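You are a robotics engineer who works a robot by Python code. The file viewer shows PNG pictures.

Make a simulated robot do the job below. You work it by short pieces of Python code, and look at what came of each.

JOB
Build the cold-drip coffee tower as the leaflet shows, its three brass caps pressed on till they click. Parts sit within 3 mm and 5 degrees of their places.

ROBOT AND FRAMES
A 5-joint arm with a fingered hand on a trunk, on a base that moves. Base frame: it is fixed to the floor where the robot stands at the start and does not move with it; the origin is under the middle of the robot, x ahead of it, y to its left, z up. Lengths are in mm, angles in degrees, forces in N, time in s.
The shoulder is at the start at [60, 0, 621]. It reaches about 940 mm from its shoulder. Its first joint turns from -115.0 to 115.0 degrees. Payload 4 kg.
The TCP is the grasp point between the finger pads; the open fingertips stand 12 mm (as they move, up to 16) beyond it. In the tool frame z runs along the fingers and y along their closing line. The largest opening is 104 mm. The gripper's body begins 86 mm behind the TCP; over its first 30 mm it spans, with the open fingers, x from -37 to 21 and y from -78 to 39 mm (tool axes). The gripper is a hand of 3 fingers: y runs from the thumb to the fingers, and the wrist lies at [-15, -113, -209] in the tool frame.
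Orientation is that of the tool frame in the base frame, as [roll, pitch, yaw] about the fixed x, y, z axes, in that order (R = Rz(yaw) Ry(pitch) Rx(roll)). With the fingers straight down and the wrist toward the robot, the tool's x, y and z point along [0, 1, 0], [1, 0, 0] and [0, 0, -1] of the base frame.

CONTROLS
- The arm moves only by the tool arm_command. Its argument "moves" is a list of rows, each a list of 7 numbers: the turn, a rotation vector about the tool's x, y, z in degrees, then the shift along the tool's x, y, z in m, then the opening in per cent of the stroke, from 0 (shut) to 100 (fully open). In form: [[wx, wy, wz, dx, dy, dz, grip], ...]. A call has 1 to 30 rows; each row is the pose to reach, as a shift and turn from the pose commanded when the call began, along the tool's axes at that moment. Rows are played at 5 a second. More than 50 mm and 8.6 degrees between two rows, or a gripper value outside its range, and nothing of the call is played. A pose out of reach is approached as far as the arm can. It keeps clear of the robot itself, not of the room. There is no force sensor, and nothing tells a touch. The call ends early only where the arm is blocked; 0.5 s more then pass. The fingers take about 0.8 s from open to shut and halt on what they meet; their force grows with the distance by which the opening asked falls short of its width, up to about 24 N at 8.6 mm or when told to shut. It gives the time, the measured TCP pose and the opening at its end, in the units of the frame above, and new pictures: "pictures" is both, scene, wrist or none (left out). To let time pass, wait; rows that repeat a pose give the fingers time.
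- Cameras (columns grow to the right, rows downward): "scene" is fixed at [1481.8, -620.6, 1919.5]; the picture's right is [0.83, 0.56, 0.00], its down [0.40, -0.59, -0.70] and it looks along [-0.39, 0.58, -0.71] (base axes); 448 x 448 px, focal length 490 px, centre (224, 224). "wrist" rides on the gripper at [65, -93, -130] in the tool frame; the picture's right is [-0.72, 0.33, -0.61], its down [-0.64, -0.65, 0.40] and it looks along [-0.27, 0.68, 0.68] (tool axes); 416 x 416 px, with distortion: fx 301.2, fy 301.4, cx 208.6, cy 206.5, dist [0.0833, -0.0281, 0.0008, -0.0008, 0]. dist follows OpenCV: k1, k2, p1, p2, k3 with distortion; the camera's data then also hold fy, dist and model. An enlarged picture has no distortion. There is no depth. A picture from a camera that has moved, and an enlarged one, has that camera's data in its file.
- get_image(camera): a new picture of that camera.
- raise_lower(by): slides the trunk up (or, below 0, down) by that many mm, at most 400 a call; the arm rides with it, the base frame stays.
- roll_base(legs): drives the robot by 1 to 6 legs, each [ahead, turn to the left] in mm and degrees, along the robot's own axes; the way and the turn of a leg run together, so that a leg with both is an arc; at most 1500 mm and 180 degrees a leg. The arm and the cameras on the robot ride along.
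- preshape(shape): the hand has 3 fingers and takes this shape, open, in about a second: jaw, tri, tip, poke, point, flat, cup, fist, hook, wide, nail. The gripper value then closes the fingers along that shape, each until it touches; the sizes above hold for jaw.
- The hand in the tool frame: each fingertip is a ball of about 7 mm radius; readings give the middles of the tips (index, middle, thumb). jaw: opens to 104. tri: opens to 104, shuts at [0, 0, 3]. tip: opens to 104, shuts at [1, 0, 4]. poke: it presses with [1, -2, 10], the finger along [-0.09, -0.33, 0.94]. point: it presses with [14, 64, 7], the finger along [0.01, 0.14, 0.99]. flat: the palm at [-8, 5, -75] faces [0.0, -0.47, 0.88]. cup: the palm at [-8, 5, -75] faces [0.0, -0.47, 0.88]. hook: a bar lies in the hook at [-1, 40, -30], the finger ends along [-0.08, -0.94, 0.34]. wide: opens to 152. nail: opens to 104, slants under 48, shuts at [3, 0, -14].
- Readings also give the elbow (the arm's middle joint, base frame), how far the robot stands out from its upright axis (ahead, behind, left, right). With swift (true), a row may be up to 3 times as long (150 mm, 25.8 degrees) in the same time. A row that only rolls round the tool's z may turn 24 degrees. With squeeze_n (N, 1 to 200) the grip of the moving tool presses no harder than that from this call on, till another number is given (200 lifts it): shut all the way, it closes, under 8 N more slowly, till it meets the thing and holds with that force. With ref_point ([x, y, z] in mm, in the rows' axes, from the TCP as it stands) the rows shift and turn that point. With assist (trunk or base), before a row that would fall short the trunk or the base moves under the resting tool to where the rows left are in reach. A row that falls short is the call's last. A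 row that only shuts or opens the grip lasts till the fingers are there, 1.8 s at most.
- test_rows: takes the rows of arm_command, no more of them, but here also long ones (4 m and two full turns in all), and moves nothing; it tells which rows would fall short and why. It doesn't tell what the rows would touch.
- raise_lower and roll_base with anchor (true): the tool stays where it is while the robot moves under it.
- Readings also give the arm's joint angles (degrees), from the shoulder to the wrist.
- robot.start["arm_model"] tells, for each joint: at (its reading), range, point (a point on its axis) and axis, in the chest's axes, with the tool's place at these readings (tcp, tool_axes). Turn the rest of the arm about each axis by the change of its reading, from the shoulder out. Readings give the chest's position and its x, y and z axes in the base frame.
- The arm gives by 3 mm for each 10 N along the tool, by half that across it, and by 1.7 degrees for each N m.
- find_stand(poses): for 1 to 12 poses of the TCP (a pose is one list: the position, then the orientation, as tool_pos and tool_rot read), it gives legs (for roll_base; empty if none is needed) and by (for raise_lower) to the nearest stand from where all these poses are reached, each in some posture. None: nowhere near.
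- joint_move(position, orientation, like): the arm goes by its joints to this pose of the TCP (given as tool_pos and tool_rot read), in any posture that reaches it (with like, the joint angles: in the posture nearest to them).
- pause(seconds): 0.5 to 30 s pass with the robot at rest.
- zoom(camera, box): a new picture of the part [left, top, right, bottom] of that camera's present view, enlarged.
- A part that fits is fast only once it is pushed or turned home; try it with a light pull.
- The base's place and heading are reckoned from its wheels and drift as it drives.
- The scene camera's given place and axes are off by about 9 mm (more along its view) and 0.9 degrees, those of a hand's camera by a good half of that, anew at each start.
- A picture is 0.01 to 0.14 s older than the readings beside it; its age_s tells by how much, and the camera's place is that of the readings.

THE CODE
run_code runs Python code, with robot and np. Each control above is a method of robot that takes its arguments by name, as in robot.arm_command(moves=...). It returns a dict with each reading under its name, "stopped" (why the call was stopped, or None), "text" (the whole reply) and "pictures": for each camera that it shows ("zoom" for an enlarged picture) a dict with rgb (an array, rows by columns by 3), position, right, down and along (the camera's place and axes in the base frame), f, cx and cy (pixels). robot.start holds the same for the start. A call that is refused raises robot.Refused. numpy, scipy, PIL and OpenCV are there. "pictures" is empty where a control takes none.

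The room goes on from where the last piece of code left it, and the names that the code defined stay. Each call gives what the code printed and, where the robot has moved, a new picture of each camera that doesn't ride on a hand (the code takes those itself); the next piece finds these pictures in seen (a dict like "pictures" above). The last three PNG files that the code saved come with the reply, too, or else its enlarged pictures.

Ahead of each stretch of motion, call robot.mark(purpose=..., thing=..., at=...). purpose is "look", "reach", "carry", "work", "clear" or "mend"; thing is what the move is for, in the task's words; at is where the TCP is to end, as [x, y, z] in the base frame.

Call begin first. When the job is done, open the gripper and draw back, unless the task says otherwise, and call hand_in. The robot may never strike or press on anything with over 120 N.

Request:
begin()

```text
The code runs in /workdir/runs/start0.
time_s: 0.0
tool_pos: [142.6, 262.4, 1019.7]
tool_rot: [-180.0, -0.2, 158.9]
finger_gap: 103.5
shape: jaw
fingertips: [[6.2, 57.8, 2.8], [-11.1, 58.8, 4.0], [0.2, -59.0, 1.9]]
joint angles: [-69.1, -17.8, 0.0, 63.7, 0.0, 97.0, 0.3]
elbow: [34.7, -64.3, 957.6]
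trunk travel left (down, up): [-134.0, 856.0]
robot x, y, heading: [0.4, 0.1, -0.1]
stands out: [286.0, 286.0, 332.0, 326.0]
chest position: [0.1, 0.7, 620.4]
chest axes: [[1.0, 0.0, 0.0], [0.0, 1.0, -0.0001], [0.0, 0.0001, 1.0]]
at 0 s; pictures: scene
```

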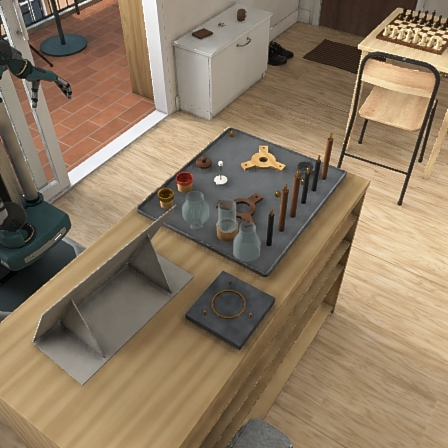

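```python
print(robot.start.keys())
for k,v in robot.start.items():
    if k!='pictures': print(k, v)
from PIL import Image
def save(p,name):
    Image.fromarray(p['rgb']).save(name)
z=robot.zoom(camera='scene',box=[130,120,360,300]); print(z['text'])
print({k:(v if k!='rgb' else v.shape) for k,v in z['pictures']['zoom'].items()})
save(z['pictures']['zoom'],'a.png')
z=robot.zoom(camera='scene',box=[20,190,290,400]); save(z['pictures']['zoom'],'b.png')
w=robot.get_image(camera='wrist'); save(w['pictures']['wrist'],'c.png')
print({k:(v if k!='rgb' else v.shape) for k,v in w['pictures']['wrist'].items()})
```

```text
dict_keys(['stopped', 'text', 'time_s', 'tool_pos', 'tool_rot', 'finger_gap', 'shape', 'fingertips', 'joint angles', 'elbow', 'trunk travel left (down, up)', 'robot x, y, heading', 'stands out', 'chest position', 'chest axes', 'pictures', 'arm_model'])
stopped None
text time_s: 0.0
tool_pos: [142.6, 262.4, 1019.7]
tool_rot: [-180.0, -0.2, 158.9]
finger_gap: 103.5
shape: jaw
fingertips: [[6.2, 57.8, 2.8], [-11.1, 58.8, 4.0], [0.2, -59.0, 1.9]]
joint angles: [-69.1, -17.8, 0.0, 63.7, 0.0, 97.0, 0.3]
elbow: [34.7, -64.3, 957.6]
trunk travel left (down, up): [-134.0, 856.0]
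robot x, y, heading: [0.4, 0.1, -0.1]
stands out: [286.0, 286.0, 332.0, 326.0]
chest position: [0.1, 0.7, 620.4]
chest axes: [[1.0, 0.0, 0.0], [0.0, 1.0, -0.0001], [0.0, 0.0001, 1.0]]
time_s 0.0
tool_pos [142.6, 262.4, 1019.7]
tool_rot [-180.0, -0.2, 158.9]
finger_gap 103.5
shape jaw
fingertips [[6.2, 57.8, 2.8], [-11.1, 58.8, 4.0], [0.2, -59.0, 1.9]]
joint angles [-69.1, -17.8, 0.0, 63.7, 0.0, 97.0, 0.3]
elbow [34.7, -64.3, 957.6]
trunk travel left (down, up) [-134.0, 856.0]
robot x, y, heading [0.4, 0.1, -0.1]
stands out [286.0, 286.0, 332.0, 326.0]
chest position [0.1, 0.7, 620.4]
chest axes [[1.0, 0.0, 0.0], [0.0, 1.0, -0.0001], [0.0, 0.0001, 1.0]]
arm_model {'at': [-69.14, -17.76, 0.0, 63.74, 0.0, 97.02, 0.32], 'range': [[-112.0, 112.0], [-18.0, 155.0], [0.0, 0.0], [2.0, 147.0], [0.0, 0.0], [-115.0, 115.0], [-172.0, 172.0]], 'point': [[60.0, -0.1, -99.9], [60.0, -0.1, 0.1], [49.0, -29.1, 97.0], [35.8, -63.6, 334.7], [55.6, -11.6, 440.4], [117.4, 150.4, 608.0], [132.4, 189.8, 552.1]], 'axis': [[0.0, 0.0001, -1.0], [-0.9345, 0.356, 0.0001], [0.0, 0.0, 0.0], [-0.9345, 0.356, 0.0001], [0.0, 0.0, 0.0], [-0.9345, 0.356, 0.0001], [0.2143, 0.5625, -0.7985]], 'slides': [False, False, False, False, False, False, False], 'tcp': [143.5, 262.0, 398.8], 'tool_axes': [[-0.9329, 0.3602, 0.0035], [0.3602, 0.9329, 0.0002], [-0.0032, 0.0014, -1.0]]}
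1.95 times; it has an f, cx and cy of its own
{'position': array([1481.8, -620.6, 1919.5]), 'right': array([0.8284, 0.5602, 0.    ]), 'down': array([ 0.4003, -0.5919, -0.6996]), 'along': array([-0.3919,  0.5795, -0.7146]), 'f': 954.0, 'cx': 183.1, 'cy': 251.3, 'age_s': 0.03, 'rgb': (448, 448, 3)}
{'position': array([  50.7,  197.8, 1148.9]), 'right': array([0.7901, 0.0446, 0.6114]), 'down': array([ 0.3613, -0.8396, -0.4055]), 'along': array([ 0.4952,  0.5413, -0.6795]), 'f': 301.2, 'cx': 208.6, 'cy': 206.5, 'fy': 301.4, 'dist': array([ 0.0833, -0.0281,  0.0008, -0.0008,  0.    ]), 'model': 'radial', 'age_s': 0.046, 'rgb': (416, 416, 3)}
at 0 s; pictures: a.png, b.png, c.png
```

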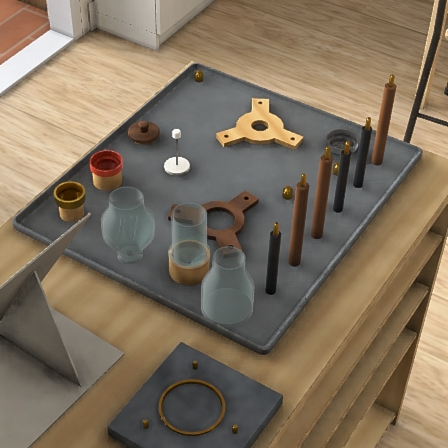

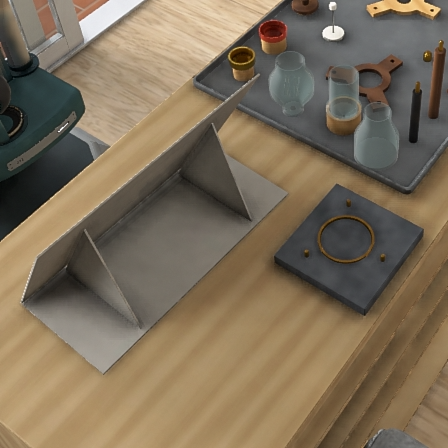

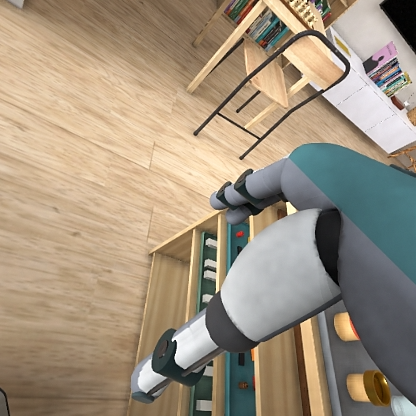

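```python
def zs(box,name,cam='scene',up=2):
    z=robot.zoom(camera=cam,box=box); p=z['pictures']['zoom']
    im=Image.fromarray(p['rgb']); im=im.resize((im.width*up,im.height*up),Image.LANCZOS); im.save(name)
    return p
Z1=zs([150,145,240,235],'a.png')
Z2=zs([200,175,300,275],'b.png')
Z3=zs([235,120,345,230],'c.png')
```

```text
at 0 s; pictures: a.png, b.png, c.png
```

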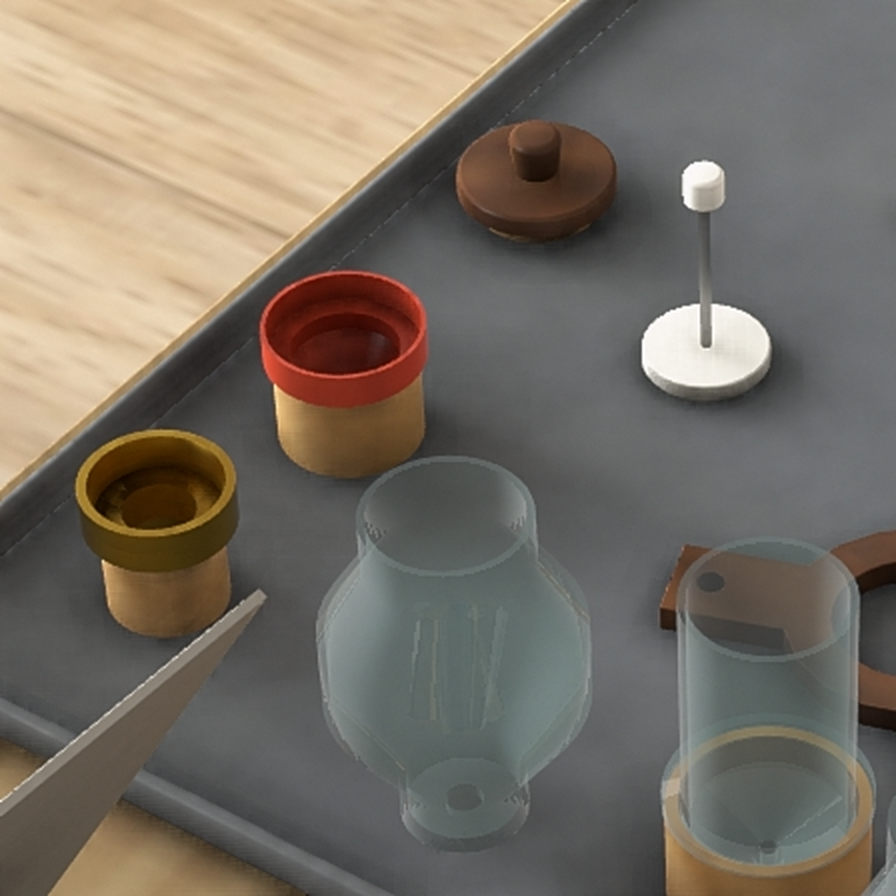

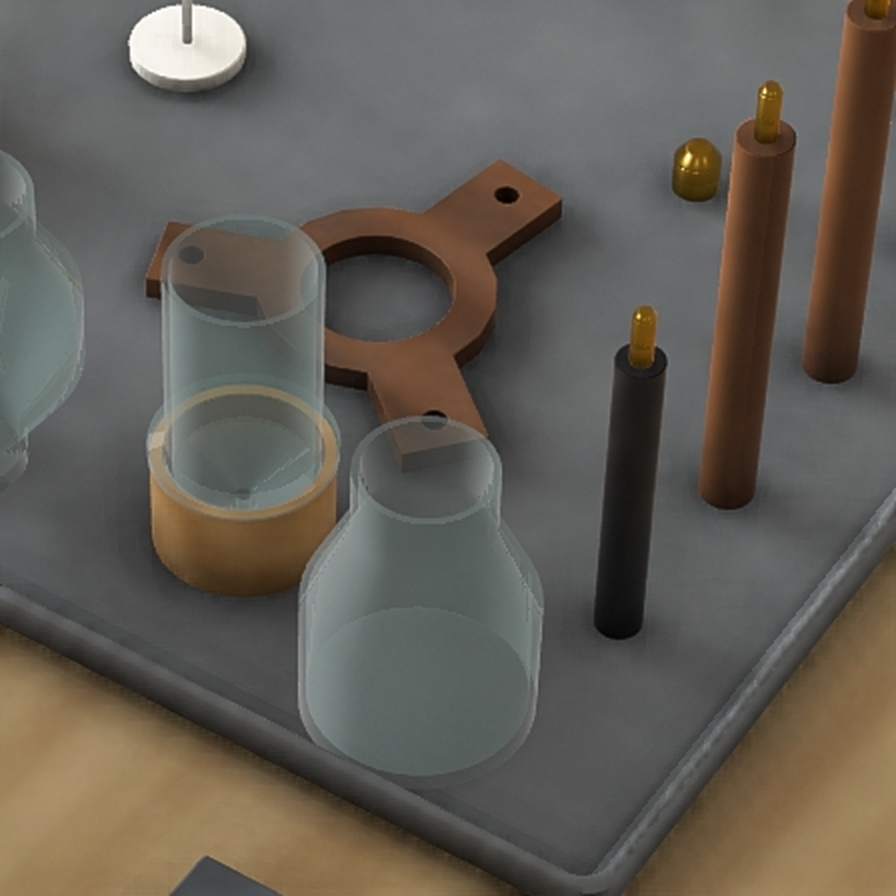

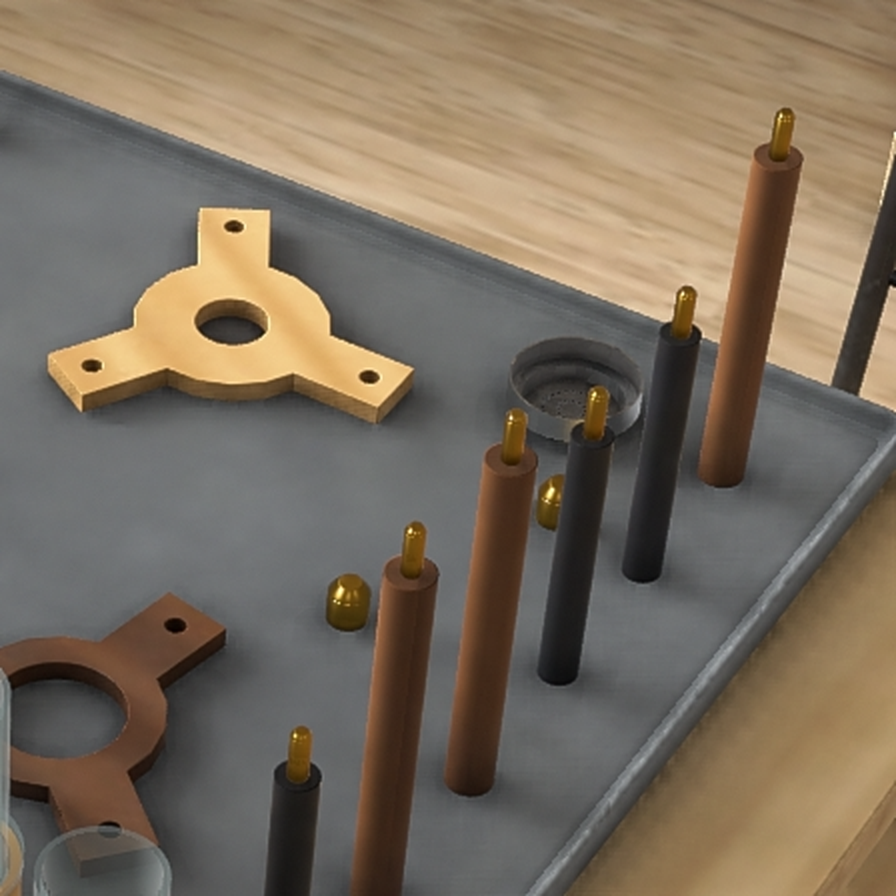

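```python
import cv2, json, pickle
from scipy.spatial.transform import Rotation as Rot
from scipy.optimize import least_squares
np.set_printoptions(precision=2,suppress=True,linewidth=160)
def camR(p): 
    M=np.array([p['right'],p['down'],p['along']],float).T
    U,_,V=np.linalg.svd(M); return U@V
def ray(p,u,v):
    if 'dist' in p and p['dist'] is not None:
        K=np.array([[p['f'],0,p['cx']],[0,p.get('fy',p['f']),p['cy']],[0,0,1]])
        x,y=cv2.undistortPoints(np.array([[[u,v]]],float),K,np.array(p['dist'],float))[0,0]
    else:
        x,y=(u-p['cx'])/p['f'],(v-p['cy'])/p['f']
    d=camR(p)@np.array([x,y,1.]); return np.array(p['position'],float),d/np.linalg.norm(d)
def onz(p,u,v,z):
    o,d=ray(p,u,v); return o+d*(z-o[2])/d[2]
def proj(p,X):
    X=np.atleast_2d(np.array(X,float)); c=(X-p['position'])@camR(p)
    x,y=c[:,0]/c[:,2],c[:,1]/c[:,2]
    if 'dist' in p and p['dist'] is not None:
        k1,k2,p1,p2,k3=p['dist']; r2=x*x+y*y; s=1+k1*r2+k2*r2*r2
        x,y=x*s+2*p1*x*y+p2*(r2+2*x*x), y*s+p1*(r2+2*y*y)+2*p2*x*y
    return np.c_[p['f']*x+p['cx'],p.get('fy',p['f'])*y+p['cy']]
def tri(rays):
    A=np.zeros((3,3));b=np.zeros(3)
    for o,d in rays:
        P=np.eye(3)-np.outer(d,d);A+=P;b+=P@o
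    X=np.linalg.solve(A,b); return X,[float(np.linalg.norm(np.cross(X-o,d))) for o,d in rays]
W0=w['pictures']['wrist']; S0=robot.start['pictures']['scene']
Zw=zs([300,290,416,406],'a.png','wrist')
Z4=zs([180,260,280,360],'b.png')
Z5=zs([205,115,265,175],'c.png')
print(tri([ray(W0,382,388),ray(Z1,157/2,482/2)]))
print(tri([ray(W0,149,253),ray(S0,330,300)]))
```

```text
(array([659.52, 247.89, 846.98]), [8.378128469332243, 8.378128469332344])
(array([ 972.26, 1191.44, -715.25]), [116.94789005460616, 116.94789005460606])
at 0 s; pictures: a.png, b.png, c.png
```

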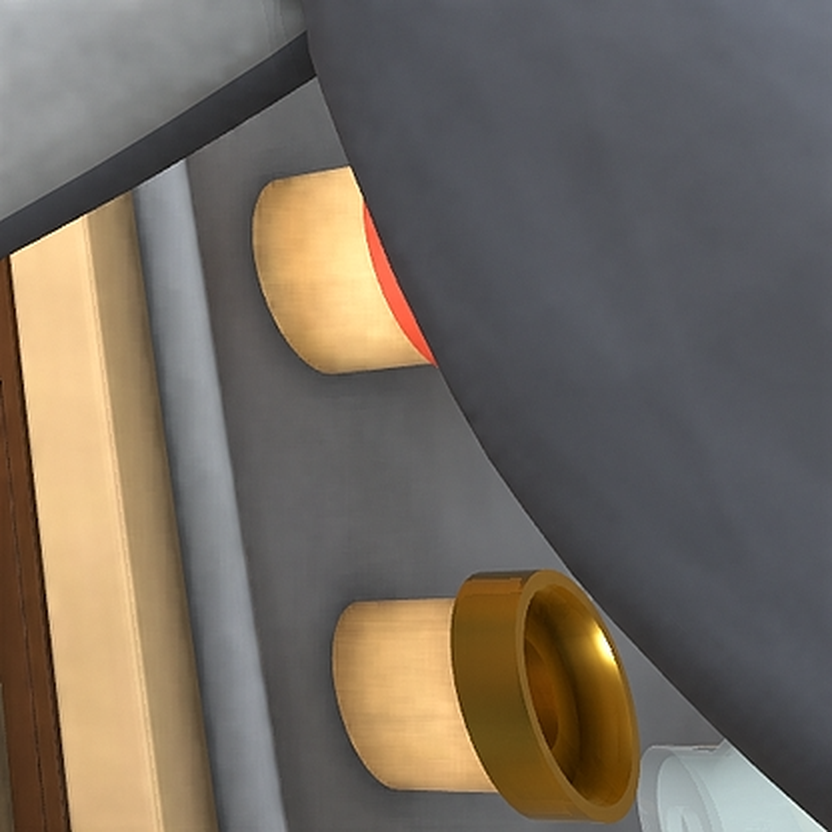

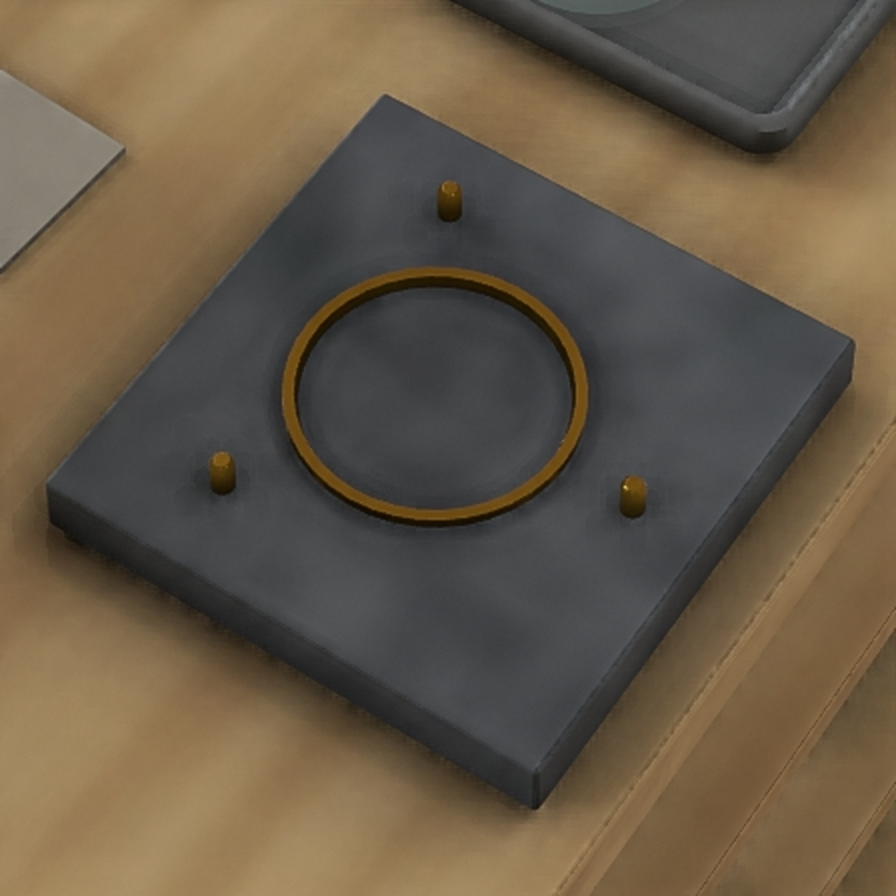

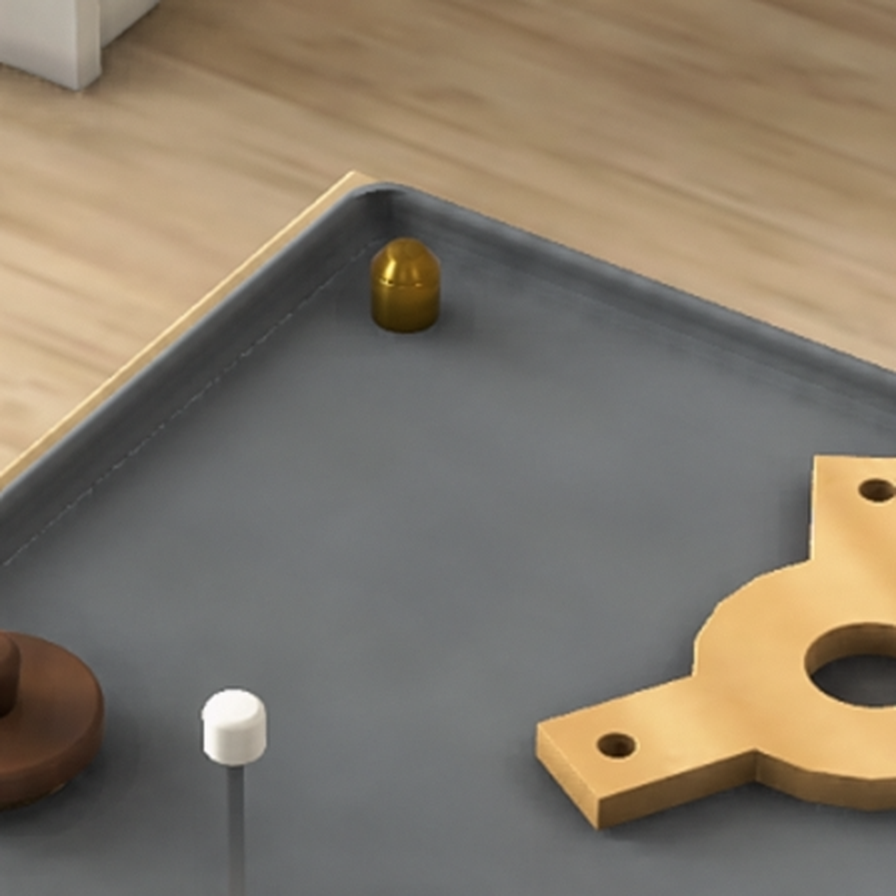

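```python
zt=800
for n,(u,v) in dict(tab_far_l=(228,126),tab_far_r=(370,181),tab_edge_l=(0,322),tab_r=(215,448),trayA=(138,209),trayB=(266,275),trayC=(347,172),trayD=(229,128),base=(229,304),standA=(83,383),standB=(193,277),standC=(34,344),carafe=(246,251),cyl=(227,235),bulb=(196,226),brassv=(167,205),redv=(185,189),lid=(204,165),filt=(221,180),dark=(242,208),light=(263,159),sieve=(306,169),p1=(269,245),p2=(281,231),p3=(293,217),p4=(303,203),p5=(314,190),p6=(324,178),cap1=(232,136),cap2=(278,196),cap3=(303,184)).items():
    print(n,onz(S0,u,v,zt))
# leaflet top corners
o,d=ray(S0,176,206); 
for z in (900,950,1000,1050): print(z,onz(S0,176,206,z),onz(S0,43,314,z))
AM=robot.start['arm_model']
at=np.array(AM['at']);pts=np.array(AM['point']);axs=np.array(AM['axis']);T0=np.eye(4);T0[:3,:3]=np.array(AM['tool_axes']).T;T0[:3,3]=AM['tcp']
U,_,V=np.linalg.svd(T0[:3,:3]);T0[:3,:3]=U@V
JI=[0,1,3,5,6]; RNG=np.array(AM['range'])[JI]
def fk_all(q5):
    T=np.eye(4);P=[]
    for k,j in enumerate(JI):
        P.append(T[:3,:3]@pts[j]+T[:3,3])
        a=axs[j]/np.linalg.norm(axs[j]);R=Rot.from_rotvec(a*np.radians(q5[k]-at[j])).as_matrix()
        M=np.eye(4);M[:3,:3]=R;M[:3,3]=pts[j]-R@pts[j];T=T@M
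    return T@T0,P
def fk(q5): return fk_all(q5)[0]
T,P=fk_all([0,0,0,0,0]);print(T,P)
T,P=fk_all([0,30,60,53,0]);print(T,P)
print(T0[:3,:3].T@axs[6], T0[:3,:3].T@(pts[5]-T0[:3,3]), T0[:3,:3].T@(pts[6]-T0[:3,3]))
```

```text
tab_far_l [575.39 748.13 800.  ]
tab_far_r [1173.08  747.96  800.  ]
tab_edge_l [ 577.02 -352.2   800.  ]
tab_r [1239.34 -297.56  800.  ]
trayA [594.14 185.78 800.  ]
trayB [1084.87  183.98  800.  ]
trayC [1086.01  748.45  800.  ]
trayD [586.32 738.89 800.  ]
base [1052.2    39.28  800.  ]
standA [ 886.88 -351.81  800.  ]
standB [913.73  59.37 800.  ]
standC [ 704.49 -346.17  800.  ]
carafe [987.37 229.71 800.  ]
cyl [902.59 252.65 800.  ]
bulb [798.92 229.94 800.  ]
brassv [661.31 254.37 800.  ]
redv [662.35 351.71 800.  ]
lid [640.02 494.7  800.  ]
filt [738.13 460.3  800.  ]
dark [875.64 381.91 800.  ]
light [799.25 644.64 800.  ]
sieve [956.97 681.52 800.  ]
p1 [1032.79  289.96  800.  ]
p2 [1034.08  362.43  800.  ]
p3 [1035.44  439.02  800.  ]
p4 [1031.35  516.34  800.  ]
p5 [1032.2  595.6  800. ]
p6 [1032.58  672.48  800.  ]
cap1 [625.77 700.65 800.  ]
cap2 [945.01 499.78 800.  ]
cap3 [986.31 602.37 800.  ]
900 [759.88 188.01 900.  ] [ 726.7 -301.7  900. ]
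950 [795.29 148.35 950.  ] [ 763.74 -317.34  950.  ]
1000 [ 830.69  108.69 1000.  ] [ 800.77 -332.98 1000.  ]
1050 [ 866.1    69.03 1050.  ] [ 837.8  -348.62 1050.  ]
[[ -0.    -0.8    0.6   95.34]
 [  1.    -0.    -0.    14.86]
 [  0.     0.6    0.8  929.52]
 [  0.     0.     0.     1.  ]] [array([ 60. ,  -0.1, -99.9]), array([60.01, -0.11,  0.1 ]), array([ 97.39,  -0.12, 339.48]), array([ 60.05,  -0.22, 694.1 ]), array([ 60.02,  -0.23, 764.11])]
[[ -0.     1.     0.   730.18]
 [  1.     0.     0.    15.06]
 [  0.     0.    -1.   103.4 ]
 [  0.     0.     0.     1.  ]] [array([ 60. ,  -0.1, -99.9]), array([60.01, -0.11,  0.1 ]), array([262.07,  -0.09, 275.32]), array([616.69,  -0.11, 312.66]), array([658.84,  -0.09, 256.76])]
[-0.   0.6  0.8] [ -15.12 -113.47 -209.27] [ -15.12  -71.32 -153.37]
at 0 s; pictures: none, as the robot has not moved
```

```python
src='''
def pose_of(r):
    T=np.eye(4);T[:3,:3]=Rot.from_euler('xyz',r['tool_rot'],degrees=True).as_matrix();T[:3,3]=r['tool_pos'];return T
def chest_of(r):
    C=np.eye(4);M=np.array(r['chest axes'],float).T;U,_,V=np.linalg.svd(M);C[:3,:3]=U@V;C[:3,3]=r['chest position'];return C
def q_of(r): return np.array(r['joint angles'],float)[JI]
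def rpy(T): return Rot.from_matrix(T[:3,:3]).as_euler('xyz',degrees=True)
inv=np.linalg.inv
def mkC(x,y,h,z):
    C=np.eye(4);C[:3,:3]=Rot.from_euler('z',h,degrees=True).as_matrix();C[:3,3]=[x,y,z];return C
def ik(C,pos,phi,roll,off=(0,0,0),q0=None):
    """point 'off' of the tool frame at pos; phi = pitch sum, roll = last joint"""
    pl=(inv(C)@np.r_[pos,1])[:3]
    if q0 is None: x0=[-np.degrees(np.arctan2(pl[1],pl[0]-60)),30,70]
    else: x0=[q0[0],q0[1],max(q0[2],25)]
    def f(x):
        T=fk([x[0],x[1],x[2],phi-x[1]-x[2],roll]);return T[:3,:3]@np.array(off,float)+T[:3,3]-pl
    s=least_squares(f,x0,bounds=([-200,-90,12.4],[200,200,180]),xtol=1e-10)
    x=s.x;q=np.array([x[0],x[1],x[2],phi-x[1]-x[2],roll])
    ok=np.linalg.norm(s.fun)<0.05 and np.all(q>=RNG[:,0]) and np.all(q<=RNG[:,1])
    return q,ok
'''
exec(src)
R0=robot.start
Tt=pose_of(R0)
CAMT=np.eye(4);CAMT[:3,:3]=Tt[:3,:3].T@camR(W0);CAMT[:3,3]=Tt[:3,:3].T@(W0['position']-Tt[:3,3]);print(CAMT)
def wcam(T):
    M=T@CAMT;return dict(position=M[:3,3],right=M[:3,0],down=M[:3,1],along=M[:3,2],f=301.2,fy=301.4,cx=208.6,cy=206.5,dist=W0['dist'])
hand=np.array([[128,400],[135,365],[160,328],[205,305],[225,270],[225,222],[208,198],[245,168],[300,143],[350,148],[416,175],[416,416],[128,416]],np.float32)
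LF=np.array([[710,-350,800],[710,65,800],[850,65,1050],[850,-350,1050]],float)
g=np.array([LF[0]+(LF[1]-LF[0])*a+(LF[3]-LF[0])*b for a in np.linspace(0,1,7) for b in np.linspace(0,1,5)])
C=mkC(0,0,0,1020)
res=[]
rng=np.random.default_rng(0)
for i in range(30000):
    q=np.array([rng.uniform(-20,50),rng.uniform(-15,60),rng.uniform(40,140),0,rng.uniform(-60,60)]);phi=rng.uniform(110,165);q[3]=phi-q[1]-q[2]
    if abs(q[3])>110: continue
    T=C@fk(q)
    if T[0,3]>600 or T[2,3]<900: continue
    cam=wcam(T)
    if ((LF-cam['position'])@cam['along']).min()<100: continue
    uv=proj(cam,g)
    if uv.min()<12 or uv.max()>404: continue
    if max(cv2.pointPolygonTest(hand,(float(a),float(b)),True) for a,b in uv)>-8: continue
    res.append((cv2.contourArea(proj(cam,LF).astype(np.float32)),q,T[:3,3],phi))
res.sort(key=lambda a:-a[0])
for r in res[:12]: print(r)
```

```text
[[  -0.72   -0.64   -0.27   62.93]
 [   0.33   -0.65    0.68  -93.35]
 [  -0.61    0.4     0.68 -128.98]
 [   0.      0.      0.      1.  ]]
(30125.879433742986, array([ 16.1 ,  -7.57,  77.65,  69.19, -51.55]), array([ 478.7 , -140.01, 1316.87]), 139.27360665540292)
(27685.830205198556, array([ 18.6 ,  -9.14,  74.99,  74.23, -51.35]), array([ 448.88, -150.15, 1337.95]), 140.08102403794757)
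(25597.349729381094, array([ 10.88, -13.52,  76.91,  72.14, -59.38]), array([ 448.69,  -97.97, 1361.31]), 135.52971463238495)
(25299.150328548218, array([ 12.33,   2.34,  52.76,  85.52, -57.57]), array([ 490.67, -116.49, 1389.09]), 140.62146473261362)
(25276.752953218544, array([  3.12, -10.53,  79.69,  85.63,  56.62]), array([ 448.48,   16.57, 1305.82]), 154.7862570192733)
(24262.36606568964, array([ 13.87,  -9.79,  73.66,  77.27, -54.01]), array([ 446.6 , -115.9 , 1346.56]), 141.14475103969312)
(23811.257295395277, array([  7.37, -12.41,  73.87,  76.09, -57.45]), array([ 446.71,  -71.97, 1366.69]), 137.5492182879404)
(23760.991528035796, array([ 10.38,   7.39,  41.15,  92.71, -53.73]), array([ 492.57,  -99.24, 1410.31]), 141.24999412353273)
(22694.672910667156, array([ 14.71,   2.86,  49.01,  91.72, -55.17]), array([ 464.64, -127.43, 1396.74]), 143.58282589419724)
(22312.213047462137, array([17.72, -8.2 , 63.85, 93.97, 11.63]), array([ 402.15,  -86.41, 1373.22]), 149.61928231648773)
(21366.61377953364, array([ 10.68,   4.68,  46.18,  94.07, -35.78]), array([ 472.17,  -86.39, 1393.91]), 144.9223462735816)
(21029.490233813965, array([ 14.11,  -7.07,  55.73, 109.54,  26.7 ]), array([ 359.42,  -45.1 , 1396.01]), 158.20038047082852)
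at 0 s; pictures: none, as the robot has not moved
```

```python
LOG=[]
def rec(r,tag=''):
    global LAST
    LAST=r; LOG.append((tag,{k:v for k,v in r.items() if k not in('pictures','text')}))
    print(tag,'t',r['time_s'],'pos',r['tool_pos'],'rot',r['tool_rot'],'gap',r.get('finger_gap'),'q',q_of(r),'base',r['robot x, y, heading'],'chest',r['chest position'],'STOP' if r['stopped'] else '',r['stopped'] or '')
    return r
robot.mark(purpose='look',thing='leaflet',at=[470,-135,1320])
r=rec(robot.raise_lower(by=400),'up')
w1=robot.get_image(camera='wrist');W1=w1['pictures']['wrist'];save(W1,'a.png')
print(w1.keys())
C=chest_of(r)
q=np.array([15.5,-7.5,77,70,-50]);T=C@fk(q)
print(T[:3,3],rpy(T))
r=rec(robot.joint_move(position=list(T[:3,3]),orientation=list(rpy(T)),like=[q[0],q[1],0,q[2],0,q[3],q[4]]),'look')
print(r['text'])
W2=robot.get_image(camera='wrist')['pictures']['wrist'];save(W2,'b.png')
```

```text
up t 5.3 pos [142.6, 263.4, 1418.6] rot [-180.0, -0.2, 158.9] gap 103.5 q [-69.2 -17.5  63.1  97.4   0.3] base [0.4, 0.1, -0.1] chest [-0.8, 0.7, 1019.1]  
dict_keys(['stopped', 'text', 'taken', 'pictures'])
[ 477.31 -133.28 1318.47] [-171.76   29.84  116.69]
look t 8.4 pos [478.1, -133.3, 1317.9] rot [-171.4, 29.7, 116.9] gap 103.5 q [ 15.4  -7.3  76.6  70.6 -50. ] base [0.4, 0.1, -0.1] chest [-0.5, 0.4, 1019.1]  
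time_s: 8.4
tool_pos: [478.1, -133.3, 1317.9]
tool_rot: [-171.4, 29.7, 116.9]
finger_gap: 103.5
shape: jaw
fingertips: [[6.2, 57.8, 2.8], [-11.1, 58.8, 4.0], [0.2, -59.0, 1.9]]
joint angles: [15.4, -7.3, 0.0, 76.6, 0.0, 70.6, -50.0]
elbow: [54.5, 0.1, 1362.5]
trunk travel left (down, up): [-534.0, 456.0]
robot x, y, heading: [0.4, 0.1, -0.1]
stands out: [553.0, 286.0, 326.0, 326.0]
chest position: [-0.5, 0.4, 1019.1]
chest axes: [[1.0, 0.0, -0.0003], [0.0, 1.0, 0.0], [0.0003, 0.0, 1.0]]
at 8 s; pictures: scene, a.png, b.png
```

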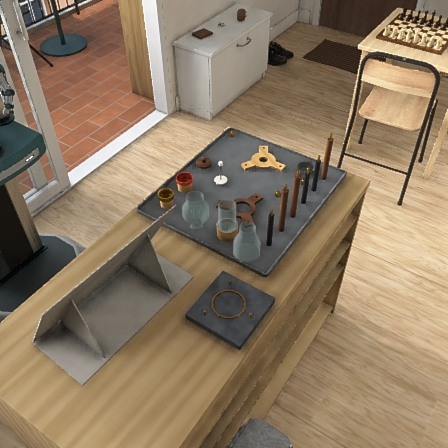

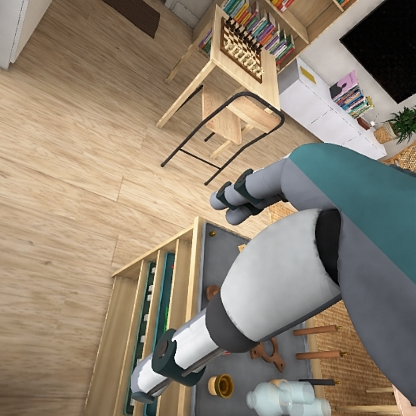

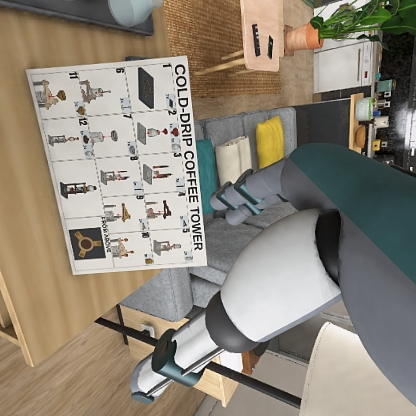

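```python
tiles=[]
for x0 in (20,80,140):
    for y0 in (50,105,160,215):
        tiles.append(robot.zoom(camera='wrist',box=[x0,y0,x0+70,y0+70])['pictures']['zoom'])
print(tiles[0]['f'],tiles[0]['rgb'].shape)
# rectify via directions
cs=[(187,56),(207,266),(73,275),(25,69)]  # TL,TR,BR,BL
Rc=camR(W2)
nd=[]
for u,v in cs:
    o,d=ray(W2,u,v);c=Rc.T@d;nd.append(c[:2]/c[2])
Wd,Hd=2520,1782
H=cv2.getPerspectiveTransform(np.float32([[0,0],[Wd,0],[Wd,Hd],[0,Hd]]),np.float32(nd))
acc=np.zeros((Hd,Wd,3));ws=np.zeros((Hd,Wd))
for t in tiles:
    K=np.array([[t['f'],0,t['cx']],[0,t['f'],t['cy']],[0,0,1]])
    M=K@camR(t).T@Rc@H
    n=t['rgb'].shape[0];a=np.minimum(np.arange(n)+1,n-np.arange(n)).astype(np.float32);wt=np.outer(a,a)**2
    im=cv2.warpPerspective(t['rgb'],M,(Wd,Hd),flags=cv2.INTER_CUBIC|cv2.WARP_INVERSE_MAP)
    wv=cv2.warpPerspective(wt,M,(Wd,Hd),flags=cv2.INTER_LINEAR|cv2.WARP_INVERSE_MAP)
    acc+=im*wv[...,None];ws+=wv
LEAF=np.clip(acc/np.maximum(ws,1e-6)[...,None],0,255).astype(np.uint8)
Image.fromarray(LEAF).resize((1680,1188),Image.LANCZOS).save('a.png')
```

```text
1835.8 (416, 416, 3)
at 8 s; pictures: a.png
```

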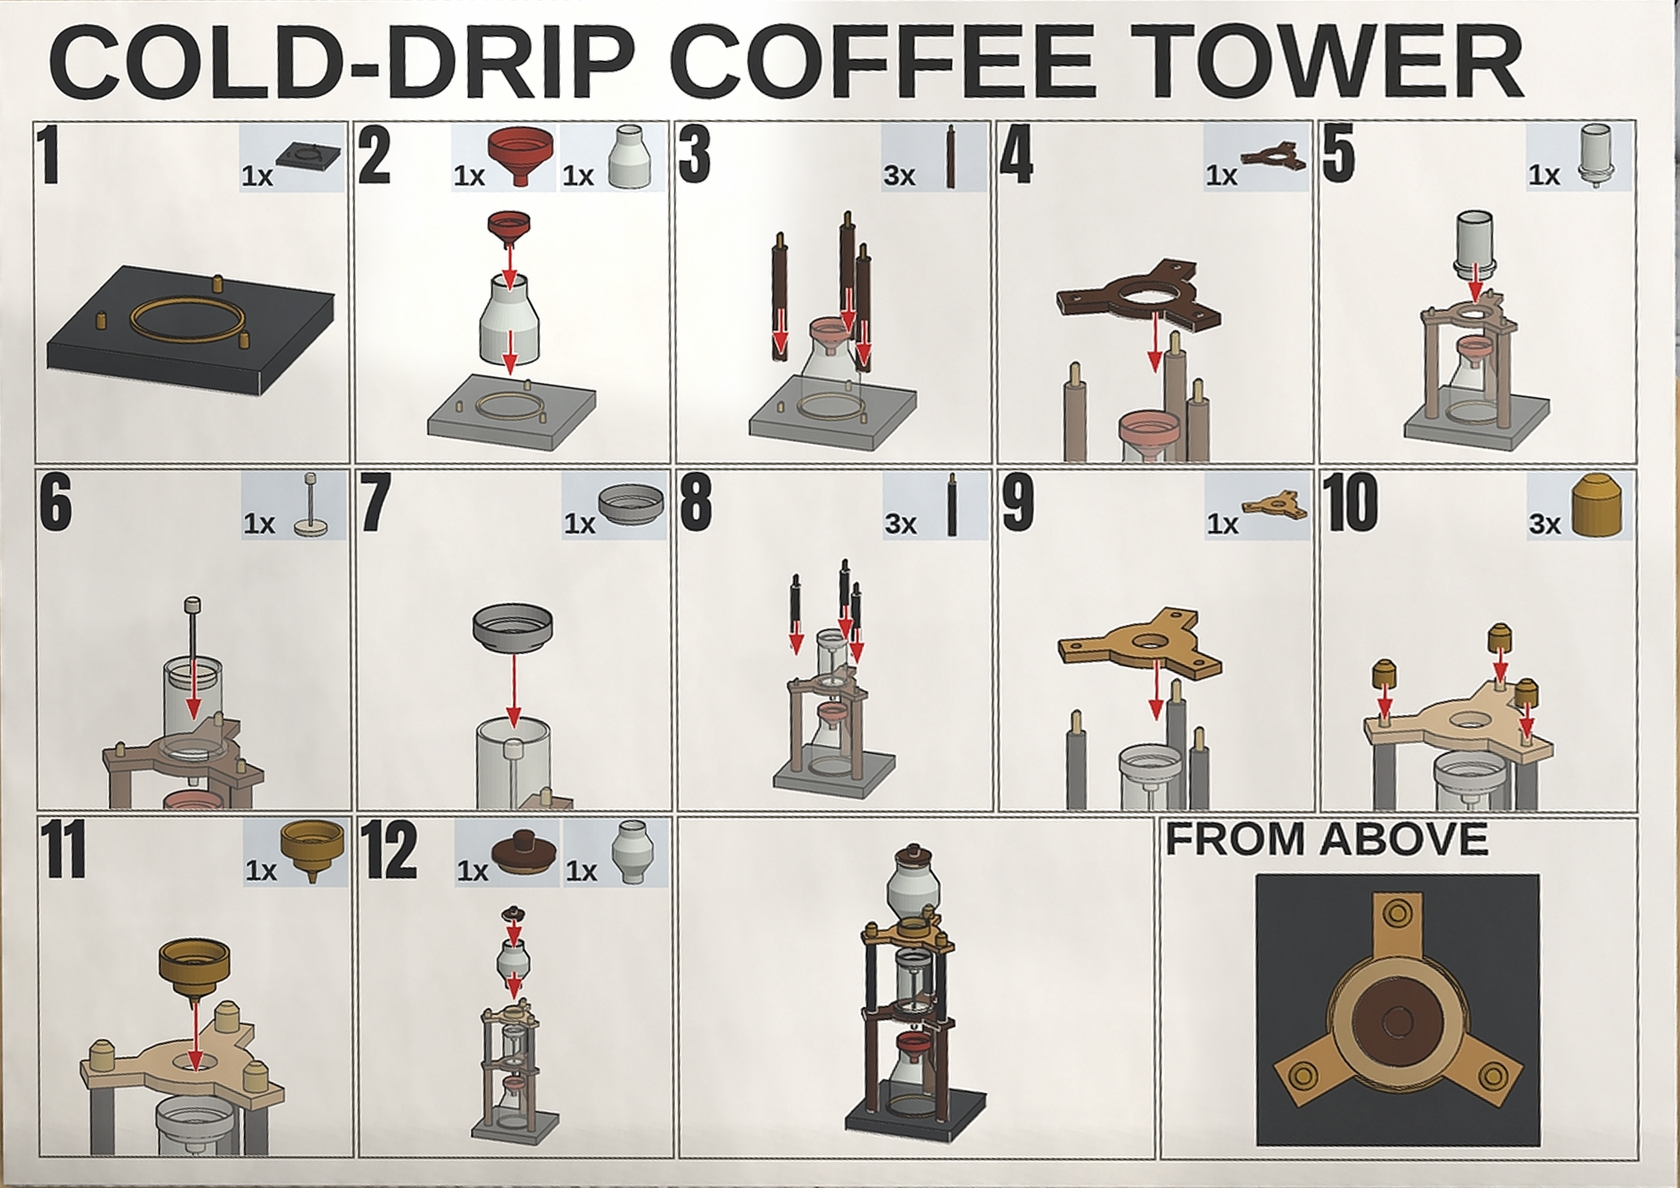

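```python
def crop(x0,y0,x1,y1,s):
    im=Image.fromarray(LEAF[int(y0*1.5):int(y1*1.5),int(x0*1.5):int(x1*1.5)]);return im.resize((int(im.width*s),int(im.height*s)),Image.LANCZOS)
crop(350,120,1000,465,1.6).save('a.png')
crop(990,120,1640,812,1.3).save('b.png')
crop(30,465,1160,1160,1.0).save('c.png')
```

```text
at 8 s; pictures: a.png, b.png, c.png
```

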